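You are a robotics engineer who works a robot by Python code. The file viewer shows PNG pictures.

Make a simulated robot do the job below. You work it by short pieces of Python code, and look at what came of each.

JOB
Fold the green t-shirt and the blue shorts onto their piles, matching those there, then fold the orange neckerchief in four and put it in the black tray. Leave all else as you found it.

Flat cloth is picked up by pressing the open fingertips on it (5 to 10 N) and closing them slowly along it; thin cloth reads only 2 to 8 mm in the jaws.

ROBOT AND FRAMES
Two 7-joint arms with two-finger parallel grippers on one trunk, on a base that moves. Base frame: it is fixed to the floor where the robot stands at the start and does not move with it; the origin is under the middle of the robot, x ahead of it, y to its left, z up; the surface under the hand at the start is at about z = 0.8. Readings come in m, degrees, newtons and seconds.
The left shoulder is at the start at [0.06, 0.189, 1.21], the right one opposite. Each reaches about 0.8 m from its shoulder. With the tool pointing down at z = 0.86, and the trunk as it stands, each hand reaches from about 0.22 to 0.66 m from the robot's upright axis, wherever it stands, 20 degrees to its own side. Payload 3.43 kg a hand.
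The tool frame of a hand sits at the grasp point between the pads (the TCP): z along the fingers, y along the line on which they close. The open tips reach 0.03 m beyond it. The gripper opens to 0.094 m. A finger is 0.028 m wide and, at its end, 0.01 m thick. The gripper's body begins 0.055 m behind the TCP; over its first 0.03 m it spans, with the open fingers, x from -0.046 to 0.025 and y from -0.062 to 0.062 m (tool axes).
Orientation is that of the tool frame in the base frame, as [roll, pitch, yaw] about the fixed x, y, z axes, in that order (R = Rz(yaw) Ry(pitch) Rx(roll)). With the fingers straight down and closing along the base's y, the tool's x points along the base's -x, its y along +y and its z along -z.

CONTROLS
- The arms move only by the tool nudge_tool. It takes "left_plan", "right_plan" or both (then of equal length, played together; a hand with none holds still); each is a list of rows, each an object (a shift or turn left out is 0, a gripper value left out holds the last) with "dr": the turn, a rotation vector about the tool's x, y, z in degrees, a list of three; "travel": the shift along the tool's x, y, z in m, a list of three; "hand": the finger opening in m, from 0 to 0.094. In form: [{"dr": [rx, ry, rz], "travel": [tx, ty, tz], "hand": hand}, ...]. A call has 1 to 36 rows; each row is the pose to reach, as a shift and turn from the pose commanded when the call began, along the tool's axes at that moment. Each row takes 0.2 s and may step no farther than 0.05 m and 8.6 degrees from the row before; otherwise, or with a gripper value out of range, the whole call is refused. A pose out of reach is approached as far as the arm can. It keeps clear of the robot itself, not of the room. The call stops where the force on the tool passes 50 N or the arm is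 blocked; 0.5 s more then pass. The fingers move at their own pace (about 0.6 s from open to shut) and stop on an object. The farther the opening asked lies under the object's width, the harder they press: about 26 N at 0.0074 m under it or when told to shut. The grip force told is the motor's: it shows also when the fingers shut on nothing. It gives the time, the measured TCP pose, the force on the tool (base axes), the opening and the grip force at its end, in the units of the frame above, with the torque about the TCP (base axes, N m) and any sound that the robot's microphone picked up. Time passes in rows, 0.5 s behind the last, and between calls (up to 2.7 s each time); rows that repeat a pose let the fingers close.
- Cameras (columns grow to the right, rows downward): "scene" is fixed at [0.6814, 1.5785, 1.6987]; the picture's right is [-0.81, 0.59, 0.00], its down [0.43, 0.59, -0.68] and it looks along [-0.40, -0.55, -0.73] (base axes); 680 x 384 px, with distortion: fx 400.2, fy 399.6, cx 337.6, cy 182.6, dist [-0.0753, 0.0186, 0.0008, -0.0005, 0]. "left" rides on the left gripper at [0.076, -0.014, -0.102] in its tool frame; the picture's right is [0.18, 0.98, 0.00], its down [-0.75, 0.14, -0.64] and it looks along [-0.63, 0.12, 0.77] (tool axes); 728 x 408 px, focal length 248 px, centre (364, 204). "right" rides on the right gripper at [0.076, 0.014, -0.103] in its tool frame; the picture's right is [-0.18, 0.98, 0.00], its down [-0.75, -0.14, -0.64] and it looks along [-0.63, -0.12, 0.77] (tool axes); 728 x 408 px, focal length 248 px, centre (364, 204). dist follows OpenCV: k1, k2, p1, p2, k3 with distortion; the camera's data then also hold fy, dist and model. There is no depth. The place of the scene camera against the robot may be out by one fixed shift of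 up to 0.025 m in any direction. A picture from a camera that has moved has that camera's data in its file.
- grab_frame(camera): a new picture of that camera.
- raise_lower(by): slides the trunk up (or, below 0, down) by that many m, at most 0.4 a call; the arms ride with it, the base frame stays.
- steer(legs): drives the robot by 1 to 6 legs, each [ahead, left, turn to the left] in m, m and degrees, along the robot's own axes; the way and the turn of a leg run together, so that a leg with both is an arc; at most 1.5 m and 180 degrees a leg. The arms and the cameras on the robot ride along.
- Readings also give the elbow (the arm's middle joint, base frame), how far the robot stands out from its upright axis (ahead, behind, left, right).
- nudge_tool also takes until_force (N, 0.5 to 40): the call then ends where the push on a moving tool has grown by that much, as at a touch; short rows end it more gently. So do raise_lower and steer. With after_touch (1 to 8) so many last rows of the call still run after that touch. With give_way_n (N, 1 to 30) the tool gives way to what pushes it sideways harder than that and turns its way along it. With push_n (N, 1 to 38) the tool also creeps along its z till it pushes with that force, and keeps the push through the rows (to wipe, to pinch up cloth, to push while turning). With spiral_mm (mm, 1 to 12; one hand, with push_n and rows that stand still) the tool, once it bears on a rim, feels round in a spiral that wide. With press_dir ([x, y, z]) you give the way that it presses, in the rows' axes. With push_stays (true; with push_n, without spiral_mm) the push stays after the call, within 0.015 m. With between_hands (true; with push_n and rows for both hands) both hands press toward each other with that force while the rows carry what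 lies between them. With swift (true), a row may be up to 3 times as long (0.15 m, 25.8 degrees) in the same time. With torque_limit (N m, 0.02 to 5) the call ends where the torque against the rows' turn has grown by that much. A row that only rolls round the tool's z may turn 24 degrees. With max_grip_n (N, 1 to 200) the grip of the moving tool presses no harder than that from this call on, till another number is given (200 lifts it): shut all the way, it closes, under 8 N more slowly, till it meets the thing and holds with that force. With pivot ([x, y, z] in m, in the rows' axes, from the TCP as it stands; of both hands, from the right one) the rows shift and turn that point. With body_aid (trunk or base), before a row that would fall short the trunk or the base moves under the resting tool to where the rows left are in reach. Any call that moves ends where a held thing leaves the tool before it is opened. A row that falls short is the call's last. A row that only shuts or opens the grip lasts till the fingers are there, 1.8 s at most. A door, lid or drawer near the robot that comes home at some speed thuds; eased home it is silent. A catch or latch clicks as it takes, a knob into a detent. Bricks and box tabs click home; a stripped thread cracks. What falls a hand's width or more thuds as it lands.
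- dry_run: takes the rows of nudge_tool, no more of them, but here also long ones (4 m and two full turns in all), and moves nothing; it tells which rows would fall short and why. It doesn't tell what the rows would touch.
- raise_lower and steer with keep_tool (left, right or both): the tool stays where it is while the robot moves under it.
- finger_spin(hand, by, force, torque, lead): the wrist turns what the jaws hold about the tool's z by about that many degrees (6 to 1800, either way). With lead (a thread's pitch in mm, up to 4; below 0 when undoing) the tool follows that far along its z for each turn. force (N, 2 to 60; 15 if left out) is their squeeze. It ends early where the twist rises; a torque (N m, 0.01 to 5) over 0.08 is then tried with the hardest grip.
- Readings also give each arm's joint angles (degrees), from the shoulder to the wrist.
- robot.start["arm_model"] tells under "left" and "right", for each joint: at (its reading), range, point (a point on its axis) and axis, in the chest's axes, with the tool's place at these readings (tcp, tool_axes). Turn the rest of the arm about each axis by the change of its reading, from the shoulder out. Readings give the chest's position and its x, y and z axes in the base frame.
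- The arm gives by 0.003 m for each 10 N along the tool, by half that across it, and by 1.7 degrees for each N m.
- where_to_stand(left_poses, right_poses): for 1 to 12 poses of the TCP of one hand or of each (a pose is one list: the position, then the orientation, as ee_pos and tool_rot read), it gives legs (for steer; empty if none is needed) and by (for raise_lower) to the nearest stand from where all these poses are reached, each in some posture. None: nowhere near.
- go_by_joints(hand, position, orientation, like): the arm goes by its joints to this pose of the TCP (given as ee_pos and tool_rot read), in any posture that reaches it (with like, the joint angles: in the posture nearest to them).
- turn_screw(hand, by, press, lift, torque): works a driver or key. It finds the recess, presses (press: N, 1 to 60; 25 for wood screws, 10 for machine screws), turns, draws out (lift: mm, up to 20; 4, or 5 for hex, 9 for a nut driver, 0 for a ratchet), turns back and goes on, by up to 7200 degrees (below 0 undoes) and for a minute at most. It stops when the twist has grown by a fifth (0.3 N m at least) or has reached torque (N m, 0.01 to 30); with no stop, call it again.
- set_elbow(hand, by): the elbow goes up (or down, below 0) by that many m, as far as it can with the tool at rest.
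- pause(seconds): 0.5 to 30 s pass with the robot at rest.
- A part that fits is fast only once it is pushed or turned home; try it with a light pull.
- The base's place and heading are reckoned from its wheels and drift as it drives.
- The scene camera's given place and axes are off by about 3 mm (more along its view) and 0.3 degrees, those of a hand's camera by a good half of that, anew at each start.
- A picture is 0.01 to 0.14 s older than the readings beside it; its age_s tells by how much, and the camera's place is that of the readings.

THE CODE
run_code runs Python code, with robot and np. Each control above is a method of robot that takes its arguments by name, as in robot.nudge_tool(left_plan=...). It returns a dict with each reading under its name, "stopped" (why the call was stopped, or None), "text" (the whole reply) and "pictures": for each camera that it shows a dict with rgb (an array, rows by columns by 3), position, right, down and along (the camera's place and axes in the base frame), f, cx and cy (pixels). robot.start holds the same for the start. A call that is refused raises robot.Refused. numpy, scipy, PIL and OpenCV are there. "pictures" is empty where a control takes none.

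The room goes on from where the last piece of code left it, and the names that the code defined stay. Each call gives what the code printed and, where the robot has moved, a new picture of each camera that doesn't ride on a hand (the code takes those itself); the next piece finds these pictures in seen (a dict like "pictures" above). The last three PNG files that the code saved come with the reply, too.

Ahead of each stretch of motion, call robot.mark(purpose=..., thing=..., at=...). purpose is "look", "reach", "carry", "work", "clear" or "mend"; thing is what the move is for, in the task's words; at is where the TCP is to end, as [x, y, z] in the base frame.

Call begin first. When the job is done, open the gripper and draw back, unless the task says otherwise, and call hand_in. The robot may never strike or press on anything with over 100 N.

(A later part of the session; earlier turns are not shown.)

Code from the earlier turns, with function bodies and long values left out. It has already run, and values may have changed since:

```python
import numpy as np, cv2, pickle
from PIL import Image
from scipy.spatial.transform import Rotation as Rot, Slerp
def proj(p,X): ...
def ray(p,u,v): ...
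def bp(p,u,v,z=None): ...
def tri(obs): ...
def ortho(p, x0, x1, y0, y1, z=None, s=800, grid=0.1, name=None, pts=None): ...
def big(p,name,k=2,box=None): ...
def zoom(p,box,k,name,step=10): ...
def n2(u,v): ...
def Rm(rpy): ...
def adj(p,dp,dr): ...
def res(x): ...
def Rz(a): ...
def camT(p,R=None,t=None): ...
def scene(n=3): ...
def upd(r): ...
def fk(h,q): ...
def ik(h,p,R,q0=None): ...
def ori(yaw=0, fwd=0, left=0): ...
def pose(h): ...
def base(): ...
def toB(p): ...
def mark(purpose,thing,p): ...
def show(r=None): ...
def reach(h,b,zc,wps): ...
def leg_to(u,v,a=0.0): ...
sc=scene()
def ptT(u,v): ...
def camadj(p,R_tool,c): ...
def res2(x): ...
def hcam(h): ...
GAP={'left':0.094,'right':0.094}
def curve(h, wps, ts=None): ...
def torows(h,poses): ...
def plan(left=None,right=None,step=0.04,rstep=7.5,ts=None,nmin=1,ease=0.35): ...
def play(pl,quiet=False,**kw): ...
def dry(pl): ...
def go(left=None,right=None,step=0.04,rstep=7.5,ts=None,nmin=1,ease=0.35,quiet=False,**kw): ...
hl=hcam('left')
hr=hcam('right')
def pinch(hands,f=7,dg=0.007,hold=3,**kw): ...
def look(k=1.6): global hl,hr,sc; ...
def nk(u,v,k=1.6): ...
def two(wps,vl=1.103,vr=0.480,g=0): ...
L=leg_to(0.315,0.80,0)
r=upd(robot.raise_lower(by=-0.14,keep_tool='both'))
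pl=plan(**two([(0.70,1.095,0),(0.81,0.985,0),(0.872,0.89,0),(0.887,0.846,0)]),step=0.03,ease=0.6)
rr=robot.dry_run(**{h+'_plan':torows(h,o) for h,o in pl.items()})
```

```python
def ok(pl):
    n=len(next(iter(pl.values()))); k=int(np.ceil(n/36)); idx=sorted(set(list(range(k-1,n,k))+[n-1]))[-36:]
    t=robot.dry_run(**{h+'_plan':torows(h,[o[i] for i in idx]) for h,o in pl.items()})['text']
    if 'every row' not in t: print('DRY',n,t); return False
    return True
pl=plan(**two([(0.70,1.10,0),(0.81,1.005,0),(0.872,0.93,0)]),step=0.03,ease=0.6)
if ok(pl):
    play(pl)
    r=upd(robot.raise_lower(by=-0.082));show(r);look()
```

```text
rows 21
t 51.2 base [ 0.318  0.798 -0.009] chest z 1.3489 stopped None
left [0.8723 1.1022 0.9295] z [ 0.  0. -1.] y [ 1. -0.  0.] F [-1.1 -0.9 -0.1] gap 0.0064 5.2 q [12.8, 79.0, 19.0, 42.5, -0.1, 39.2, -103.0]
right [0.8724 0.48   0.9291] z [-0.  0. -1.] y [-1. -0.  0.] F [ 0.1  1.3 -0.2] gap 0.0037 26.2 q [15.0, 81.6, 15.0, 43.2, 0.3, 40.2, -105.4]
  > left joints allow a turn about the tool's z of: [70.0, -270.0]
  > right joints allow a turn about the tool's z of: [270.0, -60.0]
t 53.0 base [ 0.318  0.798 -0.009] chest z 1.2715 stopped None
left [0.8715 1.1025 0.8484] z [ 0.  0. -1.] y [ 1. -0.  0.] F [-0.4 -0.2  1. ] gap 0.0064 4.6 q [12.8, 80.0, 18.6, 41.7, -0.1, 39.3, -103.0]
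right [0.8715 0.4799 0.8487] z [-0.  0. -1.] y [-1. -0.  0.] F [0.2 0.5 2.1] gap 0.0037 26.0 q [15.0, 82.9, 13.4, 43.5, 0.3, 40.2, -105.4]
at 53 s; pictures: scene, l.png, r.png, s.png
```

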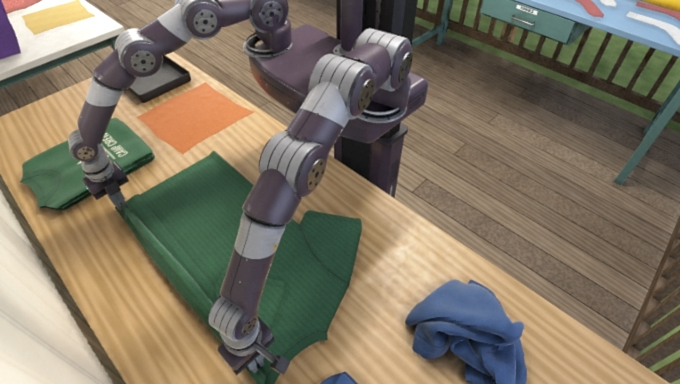

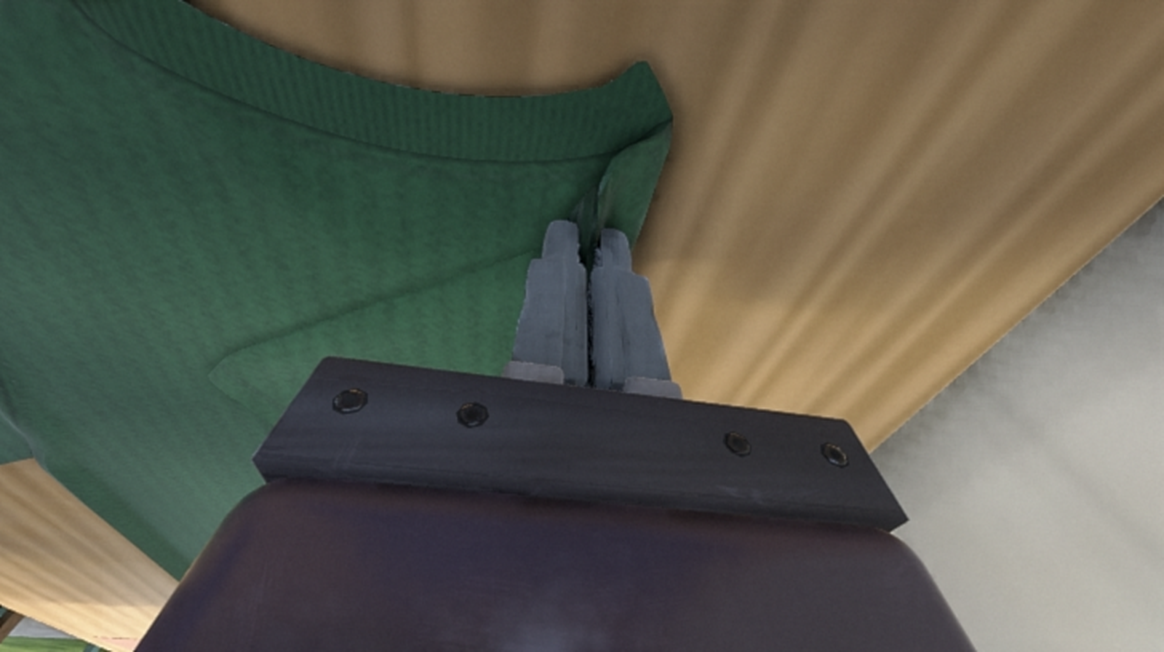

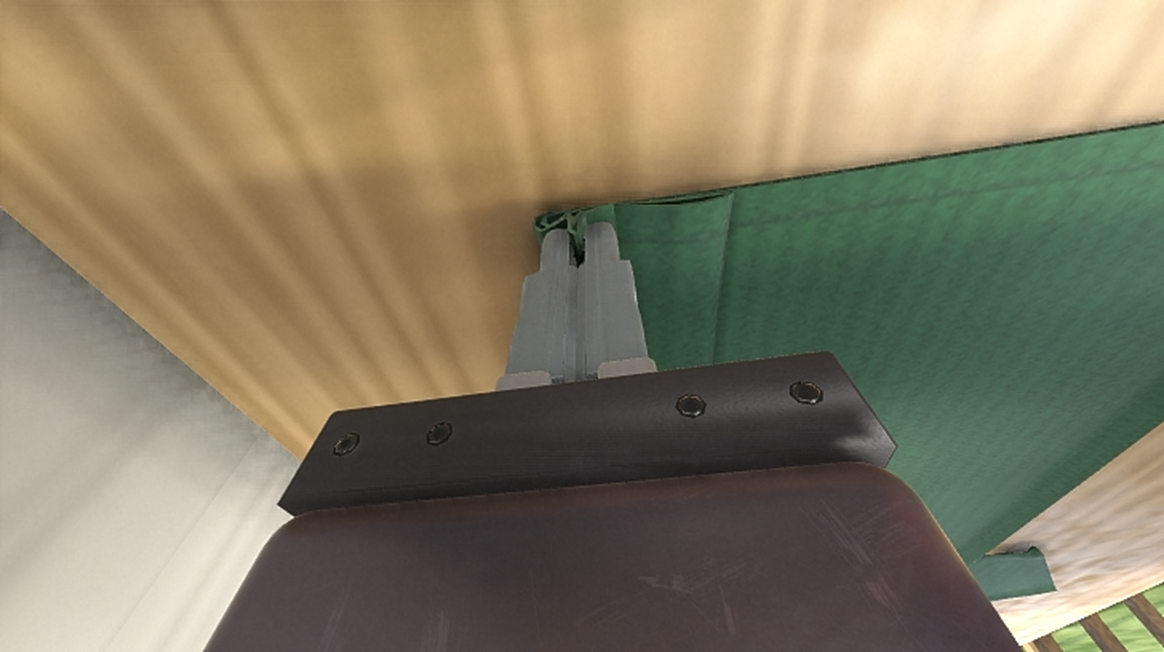

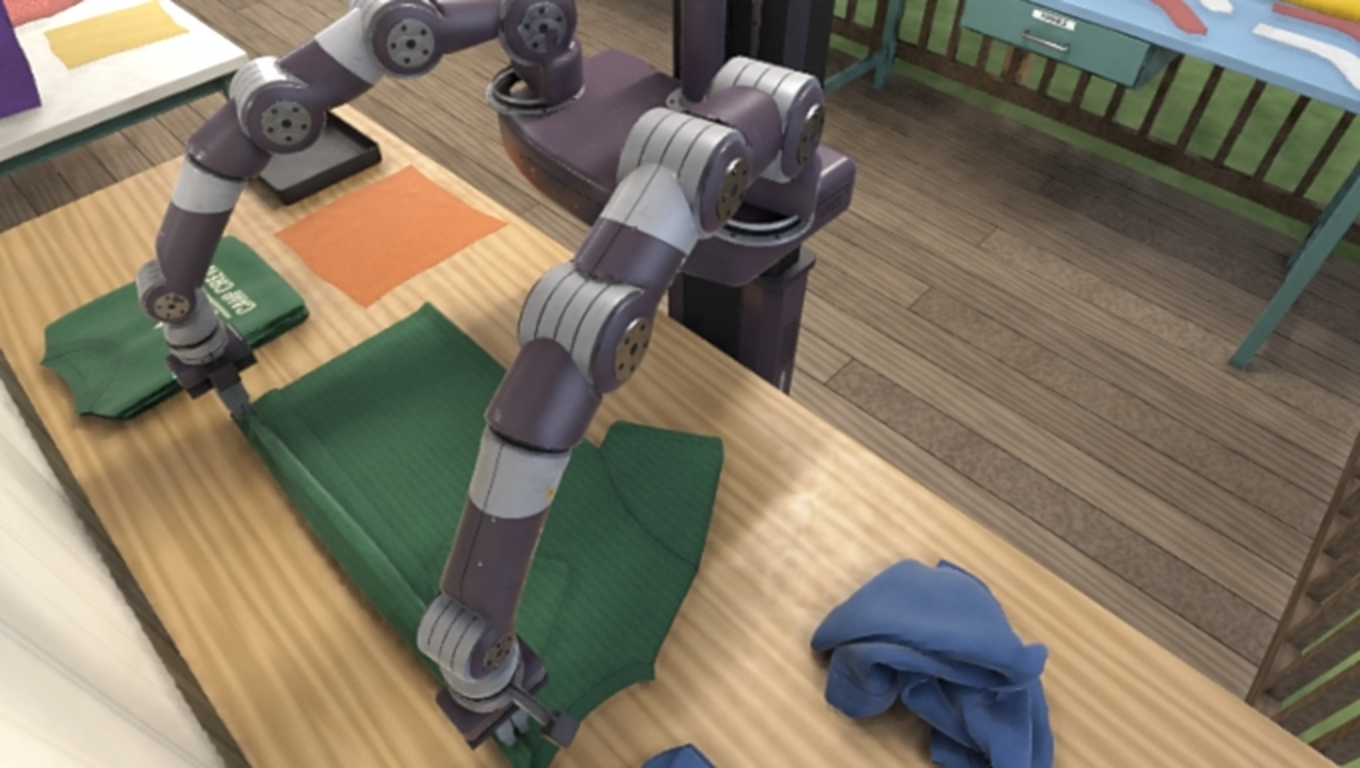

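```python
ortho(sc,0.28,1.1,0.35,1.3,s=1200,grid=0.05,name='o.png')
for u in(0.90,0.915,0.925,0.94):
    print(u,ok(plan(**two([(u,0.853,0)]),step=0.012)),ok(plan(**two([(u,0.853,8)]),step=0.012)))
```

```text
0.9 True True
DRY 5 right hand would fall short: row 5 (row 5: joint 6 at its end (1 is at the shoulder); short by 0.005 m and 0.0 degrees; the last pose is in reach with the trunk moved by -0.05 m; with body_aid the robot looks for a place from which the rows are in reach)
0.915 False True
DRY 6 left hand would fall short: row 5, 6 (row 5: joint 6 at its end (1 is at the shoulder); short by 0.006 m and 0.0 degrees; the last pose is in reach with the trunk moved by -0.1 m; with body_aid the robot looks for a place from which the rows are in reach)
right hand would fall short: row 5, 6 (row 5: joint 6 at its end (1 is at the shoulder); short by 0.009 m and 0.0 degrees; no clear posture reaches the last pose from here; it does with the base 0.1 m ahead and 0.0 to the left; it does with the tool turned by [5.0, -30.0, 0.0] degrees about the base axes; with body_aid the robot looks for a place from which the rows are in reach)
0.925 False True
DRY 8 left hand would fall short: row 5, 6, 7, 8 (row 5: joint 6 at its end (1 is at the shoulder); short by 0.005 m and 0.0 degrees; no clear posture reaches the last pose from here; it does with the base 0.1 m ahead and 0.0 to the left; it does with the tool turned by [25.0, -17.0, 0.0] degrees about the base axes; with body_aid the robot looks for a place from which the rows are in reach)
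right hand would fall short: row 5, 6, 7, 8 (row 5: joint 6 at its end (1 is at the shoulder); short by 0.007 m and 0.0 degrees; no clear posture reaches the last pose from here; it does with the base 0.1 m ahead and 0.0 to the left; it does with the tool turned by [5.0, -30.0, 0.0] degrees about the base axes; with body_aid the robot looks for a place from which the rows are in reach)
0.94 False True
at 53 s; pictures: scene, o.png
```

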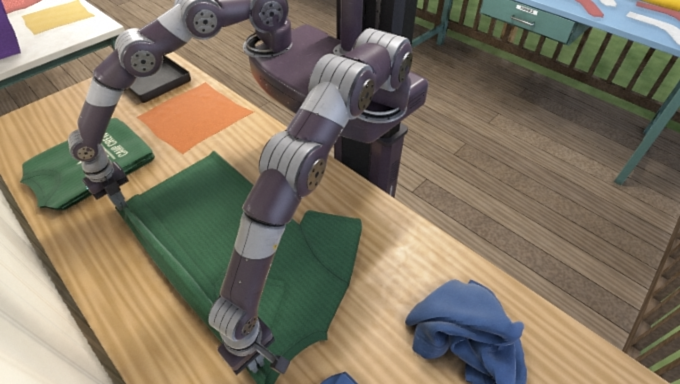

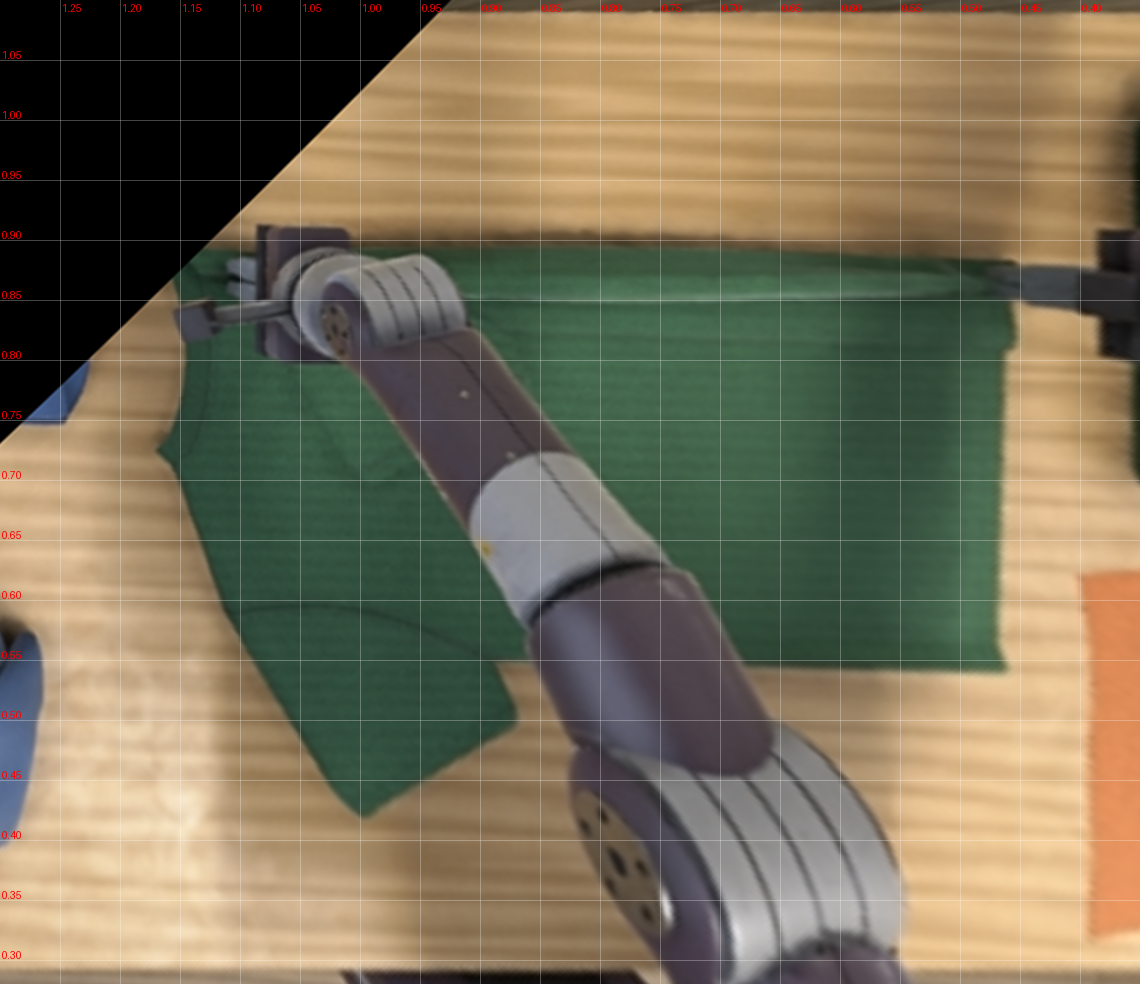

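```python
def two(wps,vl=1.103,vr=0.480):
    return dict(left=[([u,vl,z],ori(-90,t),g) for u,z,t,g in wps],right=[([u,vr,z],ori(90,t),g) for u,z,t,g in wps])
mark('work','green t-shirt',[0.92,1.103,0.85])
pl=plan(**two([(0.895,0.853,2,0),(0.92,0.848,5,0)]),step=0.012,ease=0.5)
if ok(pl):
    play(pl)
    hl=hcam('left');hr=hcam('right');big(hl,'l0.png',1.4);big(hr,'r0.png',1.4)
```

```text
rows 6
t 55.4 base [ 0.318  0.798 -0.009] chest z 1.2715 stopped None
left [0.92   1.1032 0.8475] z [ 0.08  0.   -1.  ] y [1.   0.   0.08] F [-0.2 -0.7  0.3] gap 0.0064 5.2 q [12.1, 93.0, 7.8, 28.8, 1.3, 45.5, -102.9]
right [0.9212 0.4799 0.8467] z [ 0.08 -0.   -1.  ] y [-1.    0.01 -0.08] F [-0.1  1.5  0.6] gap 0.0037 26.3 q [14.0, 97.0, 2.6, 28.3, 1.3, 47.3, -104.5]
  > left joints allow a turn about the tool's z of: [70.0, -270.0]
  > right joints allow a turn about the tool's z of: [270.0, -60.0]
at 55 s; pictures: scene, l0.png, r0.png
```

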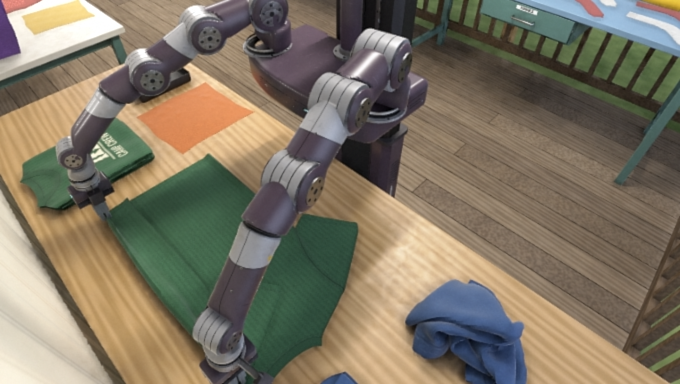

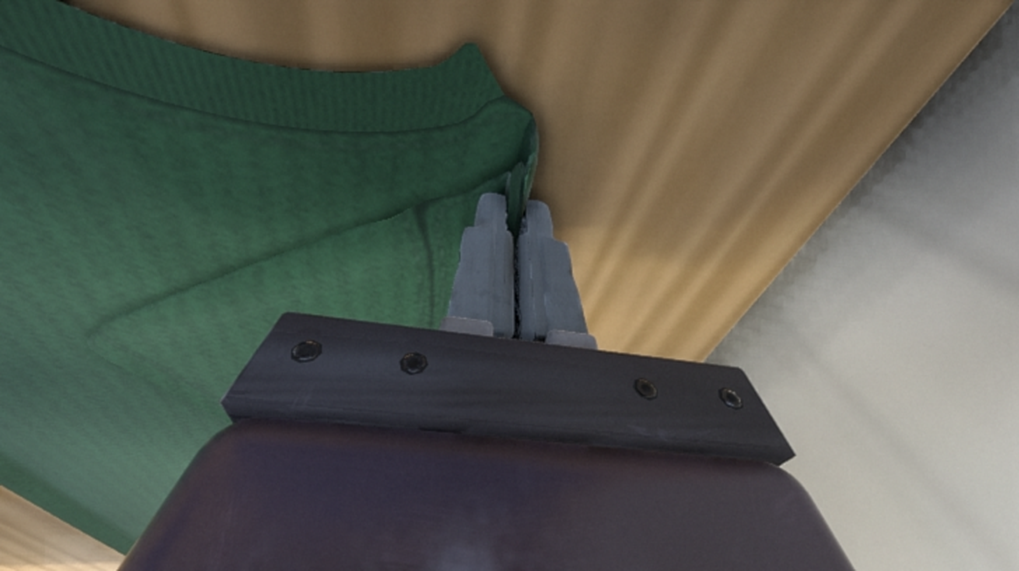

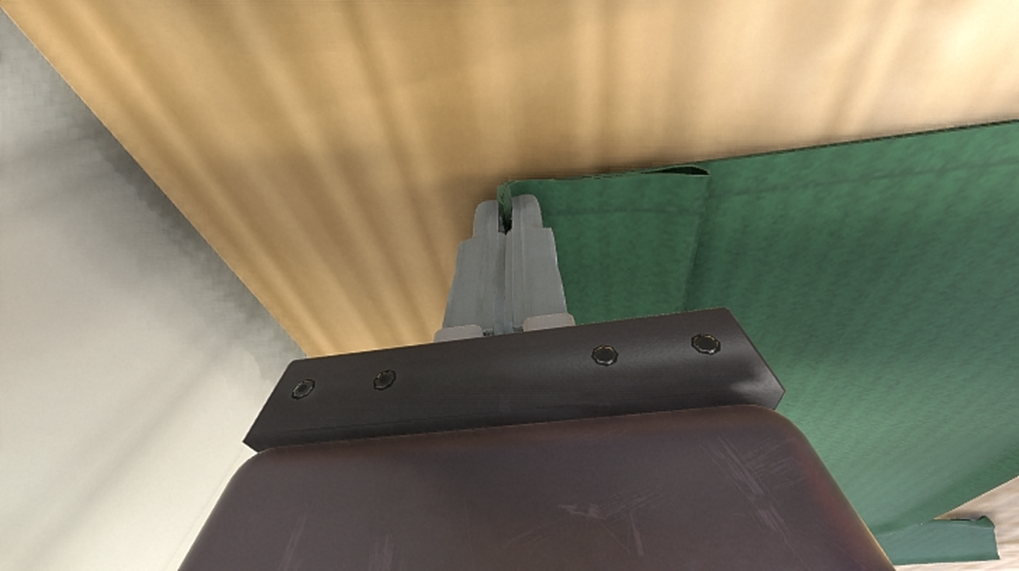

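```python
mark('clear','green t-shirt',[0.72,1.07,0.96])
pl=plan(left=[([0.924,1.103,0.848],ori(-90,6),0.025),([0.95,1.103,0.853],ori(-90,12),0.032),([0.955,1.103,0.885],ori(-90,13),0.04),([0.88,1.095,0.94],ori(-90,6),0.04),([0.66,1.06,0.96],ori(-90,0),0.04)],
        right=[([0.924,0.48,0.848],ori(90,6),0.025),([0.95,0.48,0.853],ori(90,12),0.032),([0.955,0.48,0.885],ori(90,13),0.04),([0.88,0.49,0.94],ori(90,6),0.04),([0.70,0.55,0.96],ori(90,0),0.04)],ts=[3,6,8,11,17],step=0.05,ease=0,nmin=17)
if ok(pl):
    play(pl);look();ortho(sc,0.28,1.1,0.35,1.3,s=1200,grid=0.05,name='o.png')
```

```text
rows 17
t 59.3 base [ 0.318  0.798 -0.009] chest z 1.2716 stopped None
left [0.6599 1.06   0.9601] z [ 0.01  0.   -1.  ] y [1.   0.   0.01] F [-0.1  0.1  0.2] gap 0.0405 0.1 q [13.9, 22.3, 51.4, 99.0, 0.5, 6.9, -104.4]
right [0.6989 0.5497 0.9585] z [ 0.01 -0.   -1.  ] y [-1.    0.   -0.01] F [0.1 0.4 0.1] gap 0.0396 0.0 q [10.9, 30.3, 42.1, 96.9, 0.2, 10.1, -101.0]
  > left joints allow a turn about the tool's z of: [60.0, -360.0]
  > right joints allow a turn about the tool's z of: [270.0, -70.0]
at 59 s; pictures: scene, r.png, s.png, o.png
```

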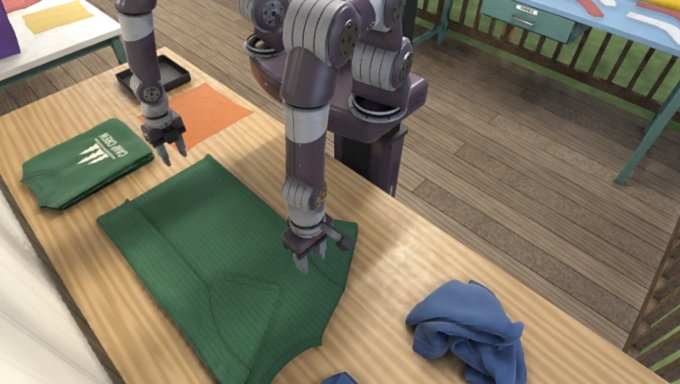

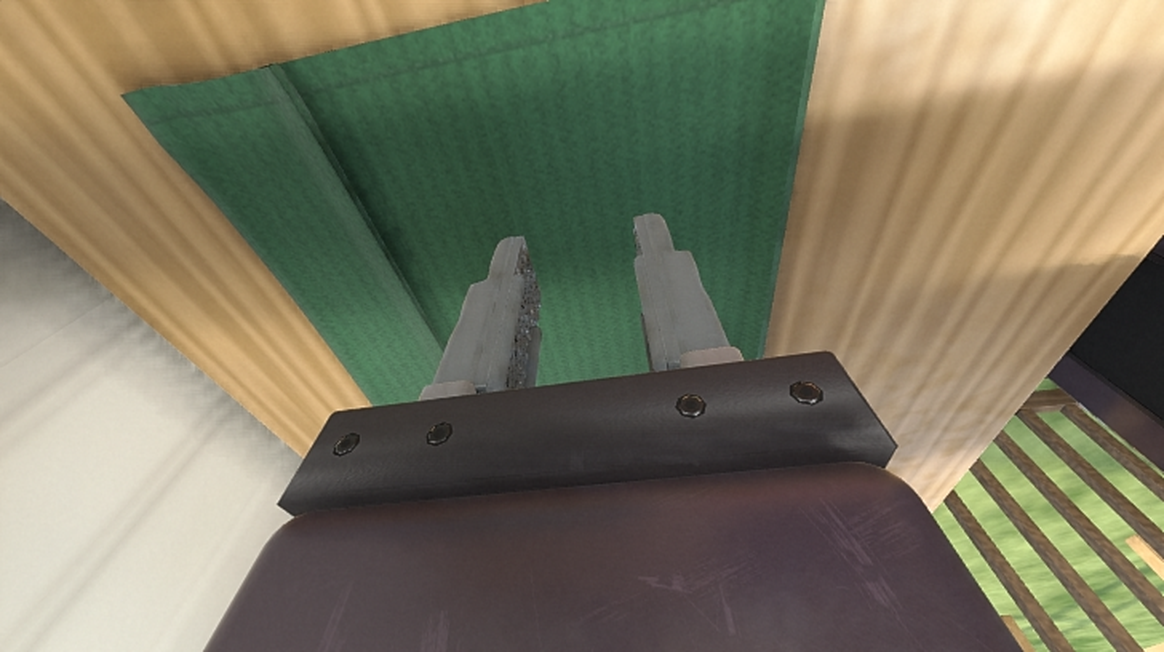

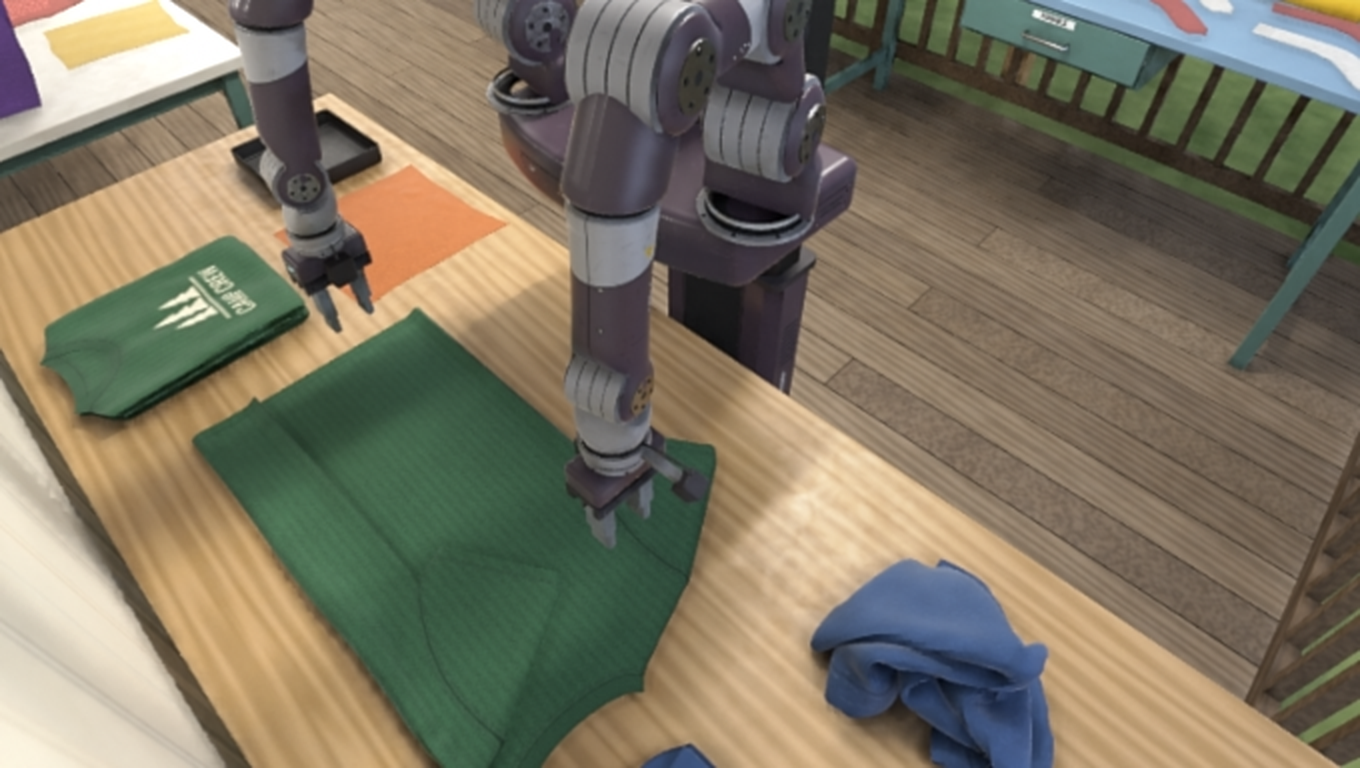

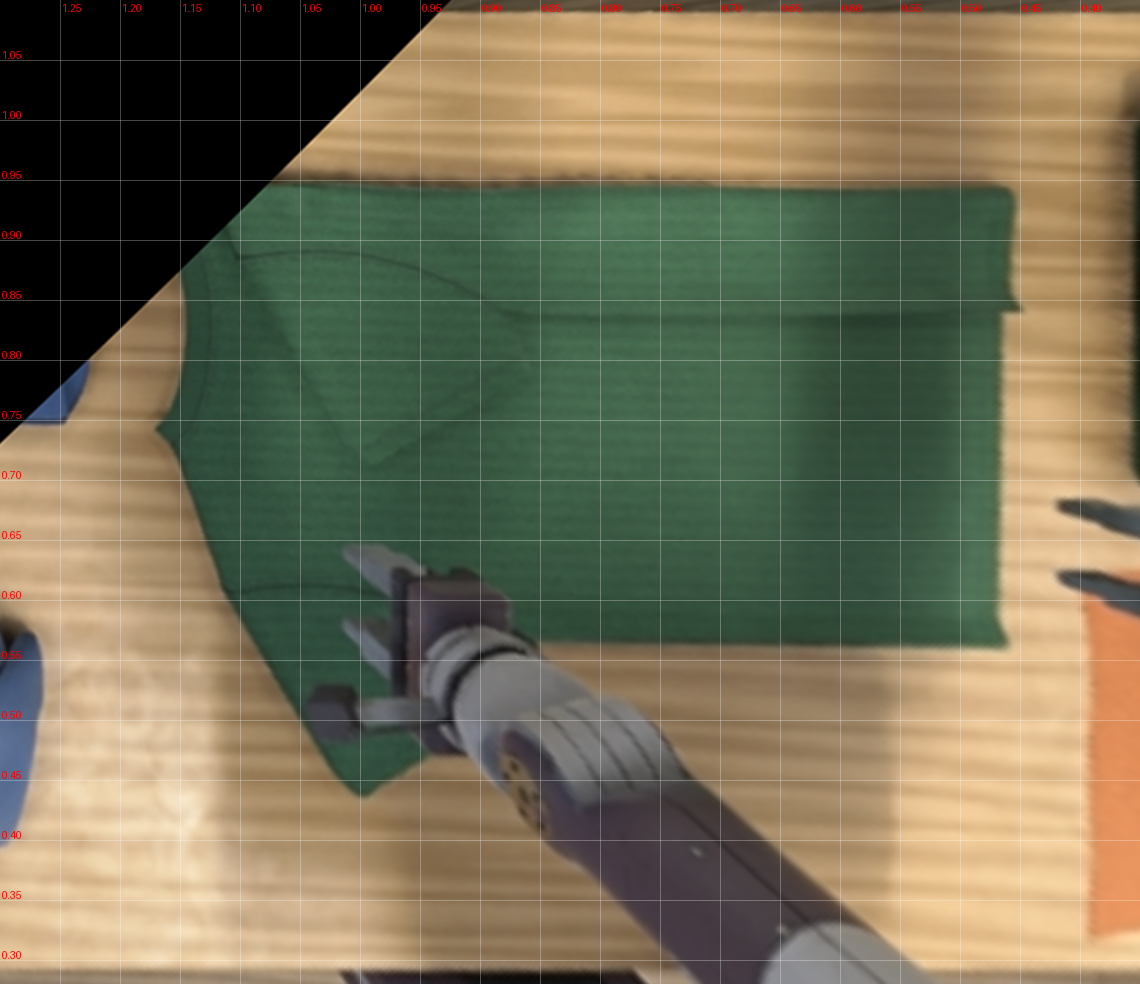

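```python
def shifted(wps,d): return [(np.array(w[0])+d,)+tuple(w[1:]) for w in wps]
Lw=[([0.477,0.998,0.86],ori(-90)),([0.477,0.998,0.836],ori(-90)),([0.55,0.998,0.94],ori(-90)),([0.67,0.998,1.0],ori(-90)),([0.78,0.998,0.94],ori(-90,2)),([0.835,0.998,0.85],ori(-90,5)),([0.88,0.998,0.85],ori(-90,15))]
Rw=[([0.597,0.485,0.86],ori(90)),([0.597,0.485,0.836],ori(90)),([0.63,0.485,0.87],ori(90)),([0.67,0.485,0.89],ori(90)),([0.70,0.485,0.87],ori(90)),([0.713,0.485,0.85],ori(90)),([0.76,0.485,0.85],ori(90))]
b=base()
for bu,bv in[(0.22,0.74),(0.24,0.74),(0.26,0.72)]:
    d=np.array([b[0]-bu,b[1]-bv,0]); print(bu,bv,ok(plan(left=shifted(Lw,d),right=shifted(Rw,d),ts=[3,4,5,6,7,8,9])))
```

```text
DRY 51 left hand would fall short: row 26 (row 26: the arm is stretched; short by 0.007 m and 1.0 degrees; the last pose is in reach with the trunk moved by -0.05 m; with body_aid the robot looks for a place from which the rows are in reach)
0.22 0.74 False
0.24 0.74 True
0.26 0.72 True
at 59 s; pictures: scene
```

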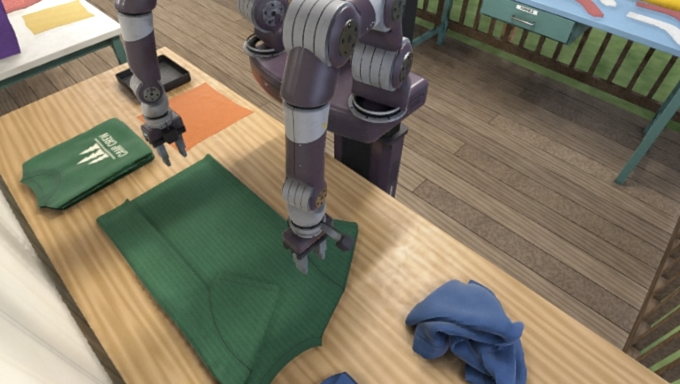

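```python
for bu,bv in[(b[0],b[1]),(0.318,0.70),(0.29,0.72)]:
    d=np.array([b[0]-bu,b[1]-bv,0]); print(bu,bv,ok(plan(left=shifted(Lw,d),right=shifted(Rw,d),ts=[3,4,5,6,7,8,9])))
```

```text
DRY 51 left hand would fall short: row 7, 8, 9, 10, 11, 12, 13 (row 7: the arm would meet the robot's body; short by 0.012 m and 0.0 degrees; another posture of the arm reaches the last pose; with body_aid the robot looks for a place from which the rows are in reach)
0.31808013806477275 0.7980619022947988 False
0.318 0.7 True
0.29 0.72 True
at 59 s; pictures: scene
```

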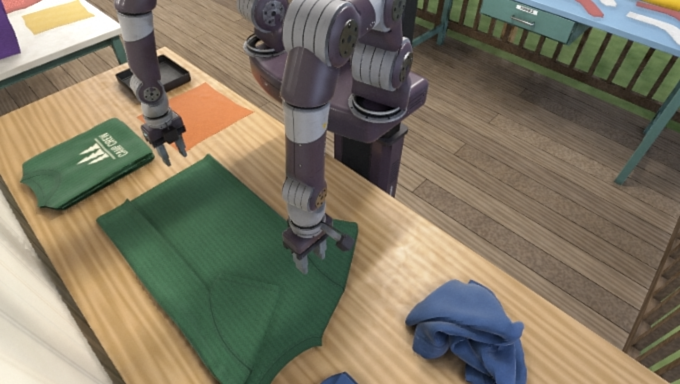

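```python
mark('reach','green t-shirt',[0.477,0.998,0.84])
r=upd(robot.steer(legs=[leg_to(0.30,0.71,0)]));show(r)
pl=plan(left=[([0.49,0.997,0.90],ori(-90),0.04),([0.478,0.998,0.852],ori(-90),0.04)],right=[([0.605,0.487,0.90],ori(90),0.04),([0.597,0.488,0.852],ori(90),0.04)],ts=[0.72,1],step=0.04)
if ok(pl):
    play(pl);look()
    a=ortho(hl,0.38,0.68,0.85,1.15,s=2200,grid=0.02);b_=ortho(hr,0.5,0.8,0.36,0.66,s=2200,grid=0.02)
    def side(ims,name):
        W=sum(i.width for i in ims);H=max(i.height for i in ims);I=Image.new('RGB',(W,H));x=0
        for i in ims: I.paste(i,(x,0));x+=i.width
        I.save(name)
    side([a,b_],'o.png')
```

```text
t 61.0 base [0.298 0.712 0.191] chest z 1.2715 stopped None
left [0.641  0.9744 0.9601] z [ 0.   -0.01 -1.  ] y [ 1.    0.01 -0.  ] F [-0.7  0.2  0. ] gap 0.0405 0.0 q [14.1, 22.5, 51.2, 98.7, 2.2, 7.5, -106.2]
right [0.6807 0.4642 0.9587] z [ 0.01 -0.   -1.  ] y [-1.    0.   -0.01] F [ 0.1  0.4 -0.3] gap 0.0396 0.0 q [11.0, 30.3, 42.0, 96.9, 0.5, 10.2, -101.3]
rows 8
t 64.8 base [0.298 0.713 0.191] chest z 1.2685 stopped None
left [0.4796 0.9989 0.8512] z [ 0. -0. -1.] y [ 1. -0.  0.] F [0.  0.2 0.2] gap 0.0405 0.1 q [37.6, 25.4, 84.7, 87.9, -0.4, -18.2, -127.6]
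right [0.5975 0.4889 0.8524] z [ 0. -0. -1.] y [-1.  0. -0.] F [0.2 0.3 0. ] gap 0.0396 0.1 q [9.1, 44.9, 51.2, 96.2, -0.3, -12.5, -98.6]
  > left joints allow a turn about the tool's z of: [40.0, -300.0]
  > right joints allow a turn about the tool's z of: [270.0, -70.0]
at 65 s; pictures: scene, r.png, s.png, o.png
```

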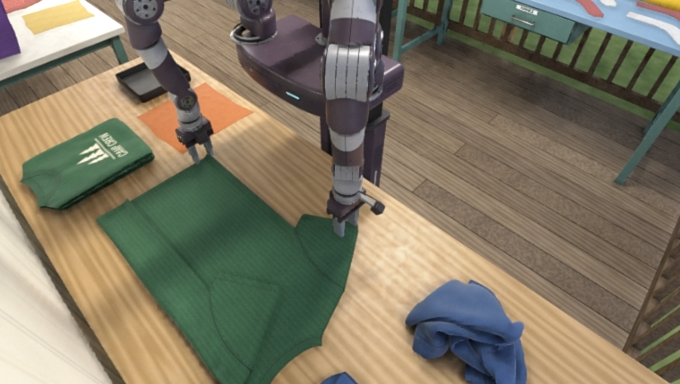

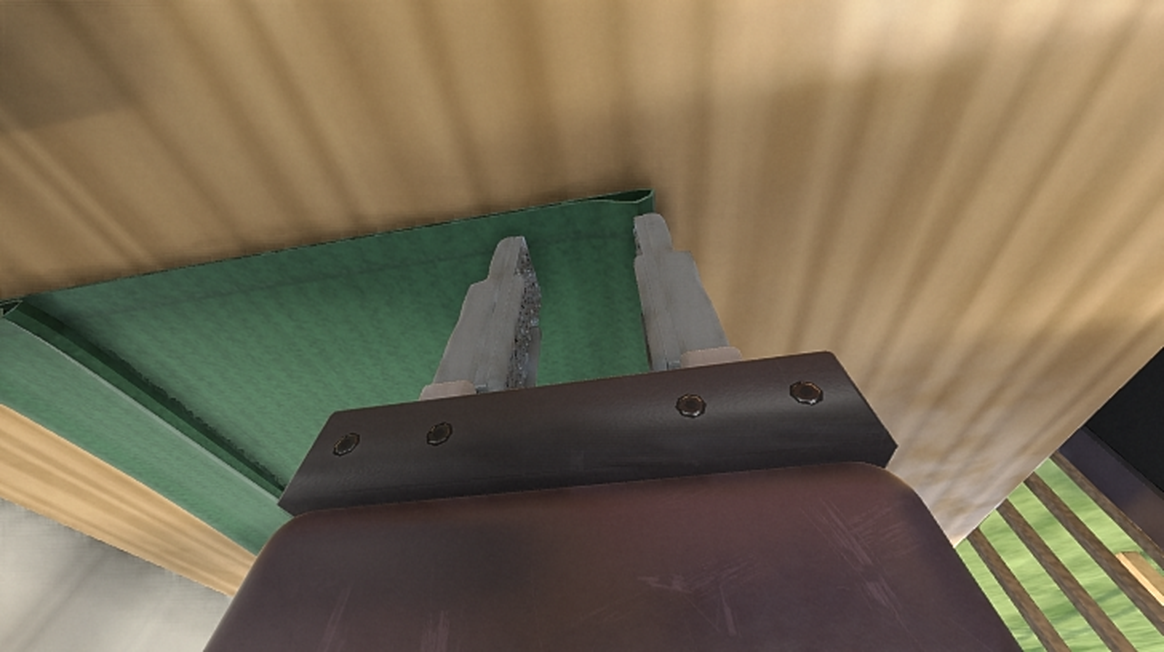

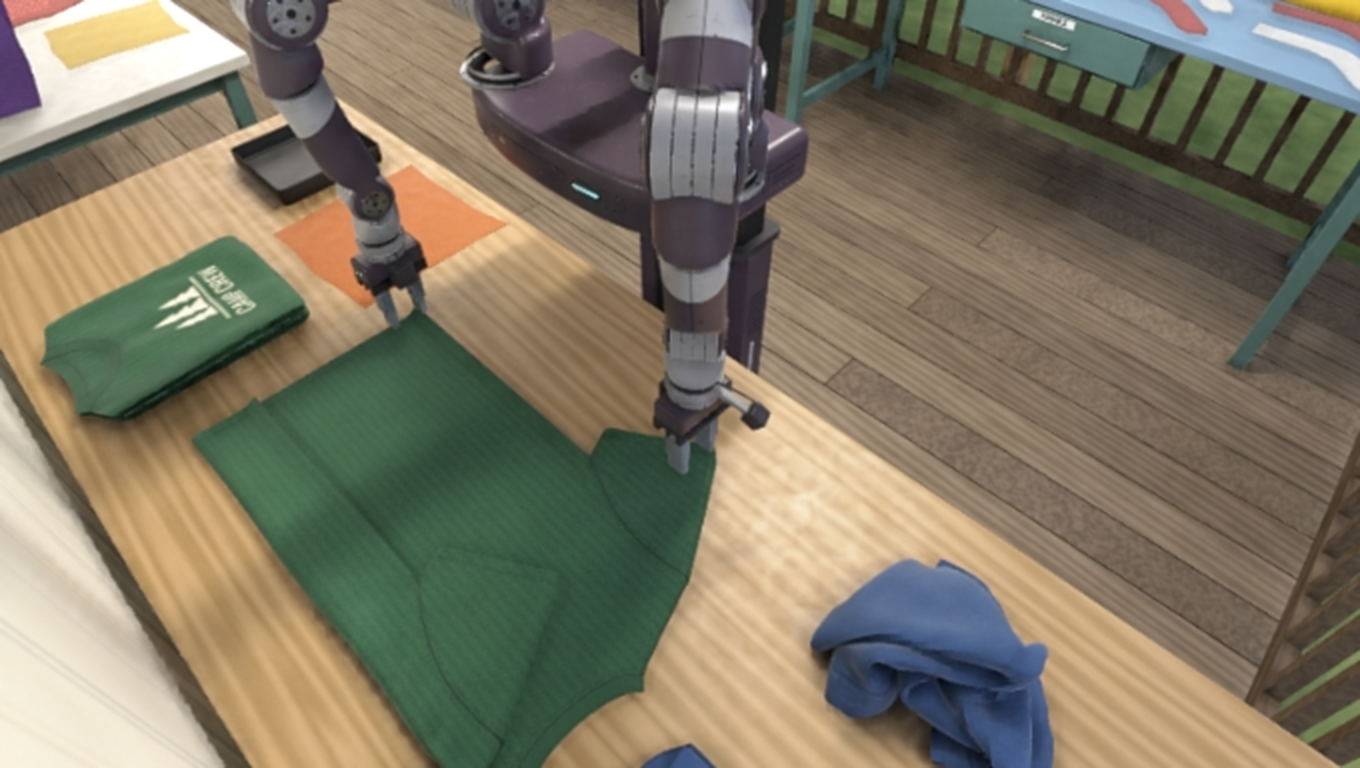

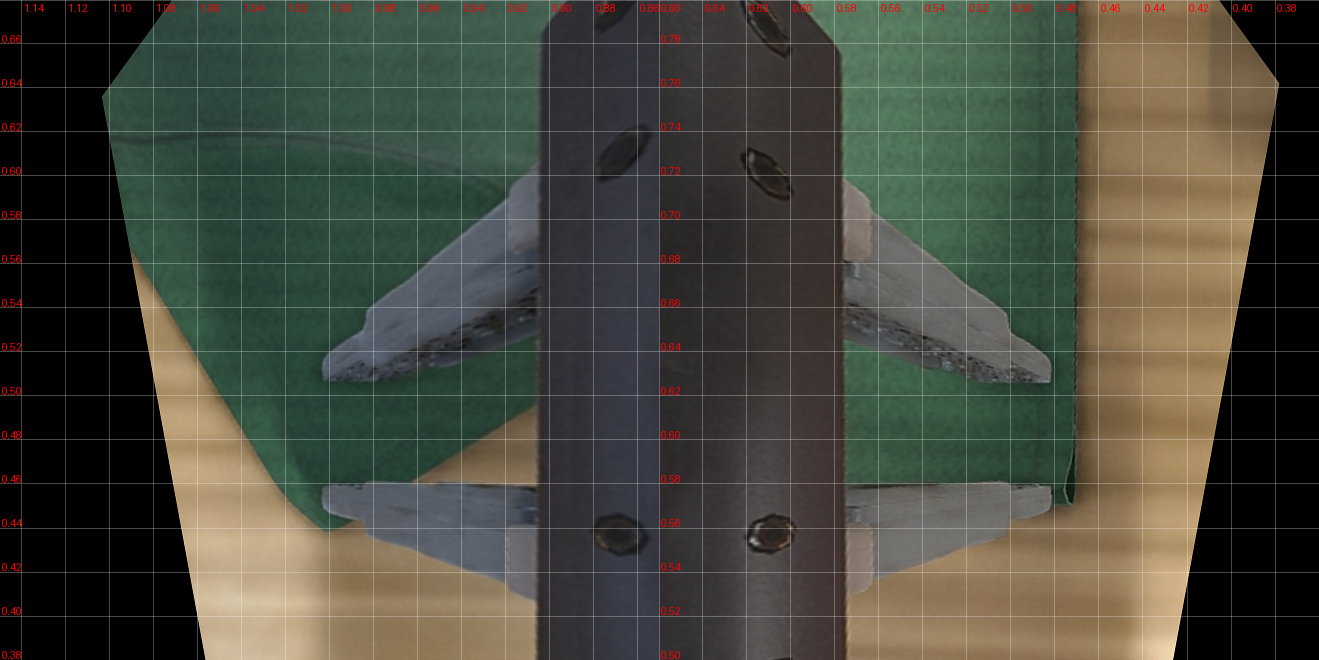

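```python
def pinch2(sweep,f=7,dg=0.004,hold=3,gend=0.008,**kw):
    # sweep: {hand: table-frame unit vector along which the hand shifts while closing (or None)}
    g0=max(GAP[h] for h in sweep); n=int(np.ceil((g0-gend)/dg)); pl={}
    for h,d in sweep.items():
        p,R=pose(h); d=np.zeros(3) if d is None else np.array(d,float)
        gs=[GAP[h]]*hold+list(np.linspace(GAP[h],gend+0.004,n)[1:])
        pl[h]=[(p+d*(GAP[h]-g)/2,R,g) for g in gs]+[(p+d*(GAP[h]-gend)/2,R,0)]*3
    return play(pl,push_n=f,**kw)
go(left=[([0.479,0.998,0.838],ori(-90))],right=[([0.601,0.49,0.838],ori(90))],step=0.006,ease=0.3)
pinch2({'left':[1,0,0],'right':[1,0,0]})
look()
```

```text
rows 4
t 66.1 base [0.298 0.713 0.191] chest z 1.2691 stopped None
left [0.478  0.9974 0.8381] z [ 0.  0. -1.] y [1.   0.01 0.  ] F [-0.2  0.6  0.3] gap 0.0405 0.0 q [37.5, 31.5, 82.0, 86.8, -0.3, -20.4, -127.1]
right [0.6004 0.4895 0.8378] z [ 0. -0. -1.] y [-1.  0. -0.] F [ 0.1  0.5 -0.2] gap 0.0396 0.1 q [8.8, 48.3, 51.1, 93.1, -0.3, -12.6, -98.3]
  > left joints allow a turn about the tool's z of: [40.0, -300.0]
  > right joints allow a turn about the tool's z of: [270.0, -70.0]
rows 13
t 68.9 base [0.298 0.713 0.191] chest z 1.269 stopped None
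left [0.4935 0.9971 0.8347] z [-0.01  0.   -1.  ] y [ 1.    0.   -0.01] F [-2.6  0.1  7.4] gap 0.0042 9.8 q [33.5, 32.9, 80.3, 84.9, 1.0, -18.0, -124.5]
right [0.6157 0.4898 0.8344] z [-0. -0. -1.] y [-1.  0.  0.] F [-1.4  1.   5.1] gap 0.0031 3.5 q [8.1, 49.9, 49.3, 90.6, 1.2, -9.7, -98.9]
  > left joints allow a turn about the tool's z of: [50.0, -290.0]
  > right joints allow a turn about the tool's z of: [270.0, -70.0]
at 69 s; pictures: scene, l.png, r.png, s.png
```

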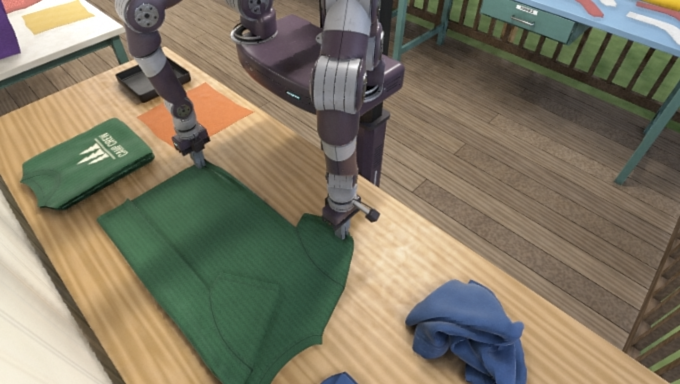

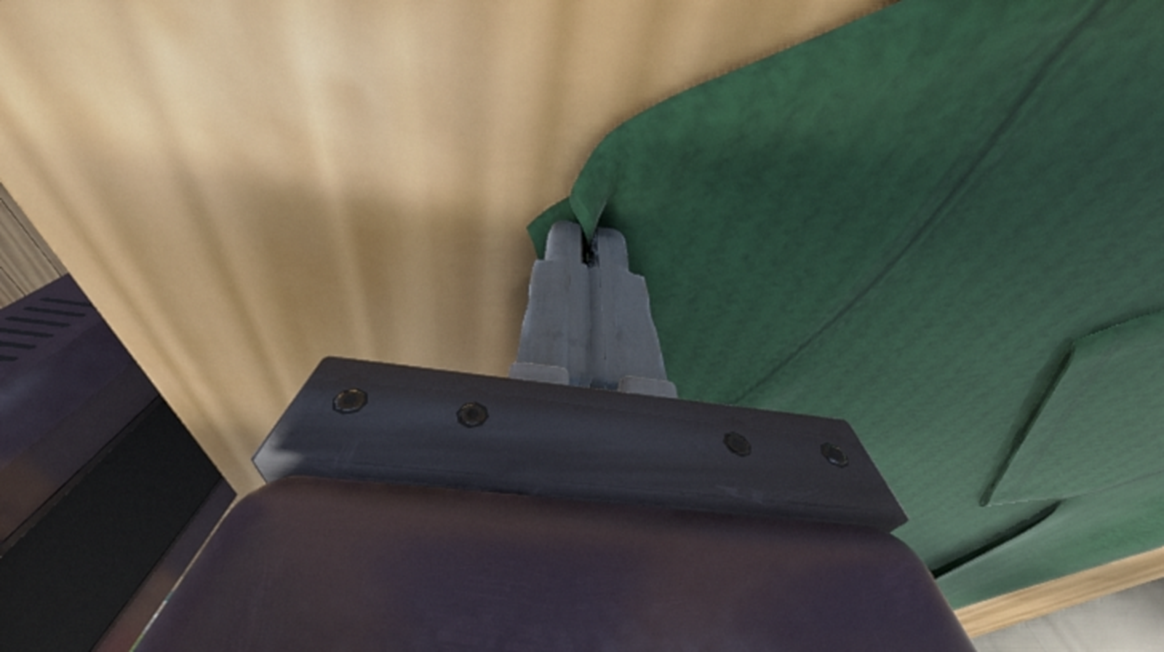

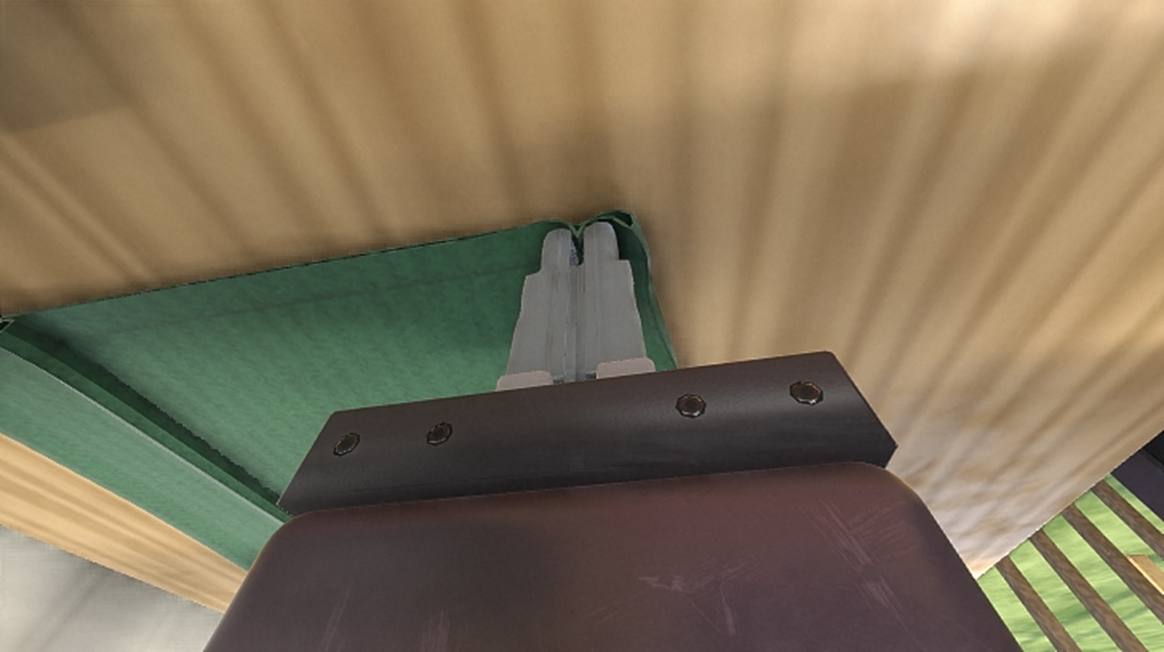

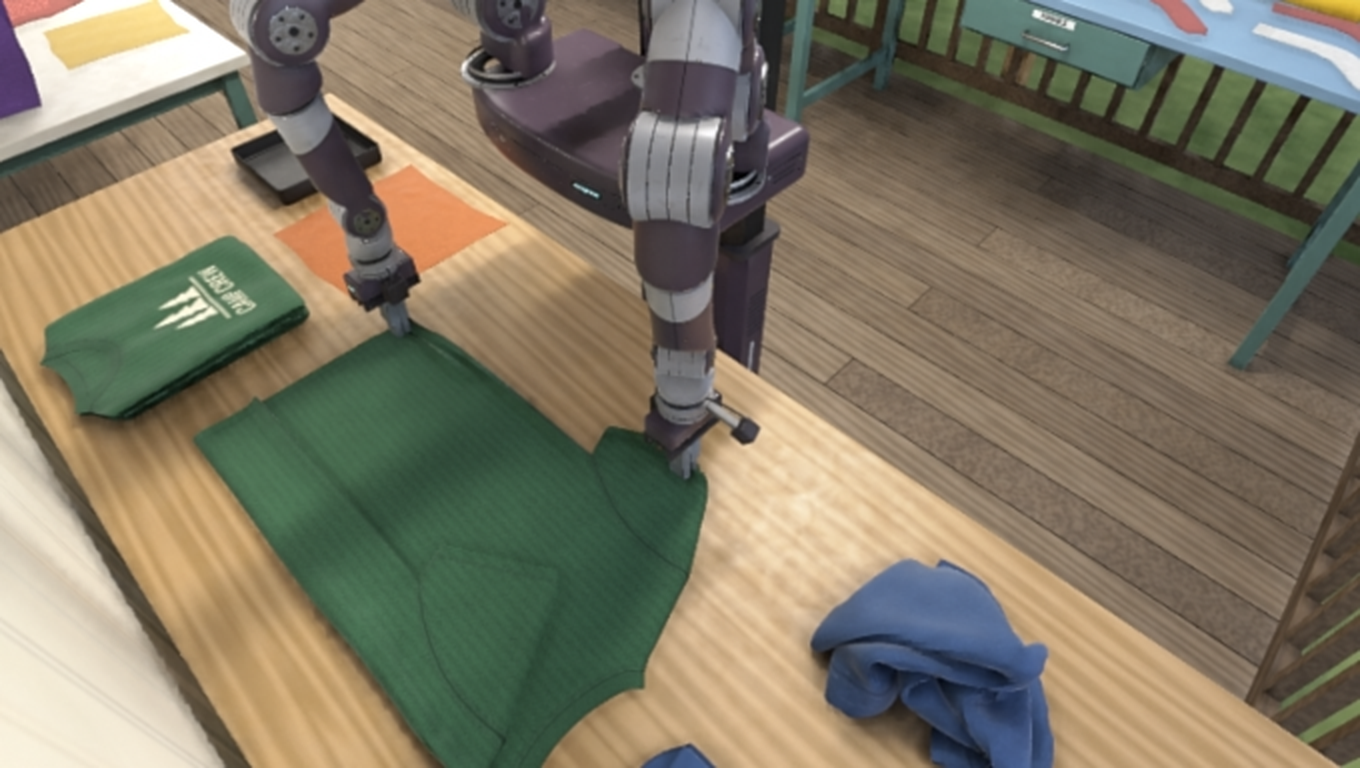

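```python
mark('work','green t-shirt',[0.83,0.998,0.855])
def arc(p0,p1,hgt,angs,R0,R1=None,g=0):
    p0=np.array(p0,float);p1=np.array(p1,float);out=[]
    for a in angs:
        s=(1-np.cos(np.radians(a)))/2; p=p0+(p1-p0)*s; p[2]+=hgt*np.sin(np.radians(a))
        R=R0 if R1 is None else Slerp([0,1],Rot.from_matrix([R0,R1]))(s).as_matrix()
        out.append((p,R,g))
    return out
A=[20,45,70,90,110,135,155]
pl=plan(left=arc([0.494,0.998,0.838],[0.833,1.0,0.85],0.135,A,ori(-90)),right=arc([0.616,0.49,0.838],[0.712,0.486,0.848],0.048,A,ori(90)),ts=A,step=0.025,ease=0.5)
if ok(pl):
    play(pl);look();ortho(sc,0.4,1.05,0.35,1.3,s=1200,grid=0.05,name='o.png')
```

```text
rows 28
t 75.2 base [0.298 0.713 0.191] chest z 1.2746 stopped None
left [0.8182 1.0006 0.9051] z [ 0. -0. -1.] y [1. 0. 0.] F [-0.4 -0.3 -0.5] gap 0.004 9.3 q [11.7, 61.0, 26.7, 60.8, 0.2, 31.3, -102.0]
right [0.7081 0.4856 0.866 ] z [ 0.01  0.   -1.  ] y [-1.    0.   -0.01] F [ 0.4  0.7 -0.2] gap 0.0031 3.1 q [6.9, 52.8, 37.1, 83.7, 2.3, 6.1, -98.9]
  > left joints allow a turn about the tool's z of: [70.0, -270.0]
  > right joints allow a turn about the tool's z of: [310.0, -70.0]
at 75 s; pictures: scene, r.png, s.png, o.png
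```

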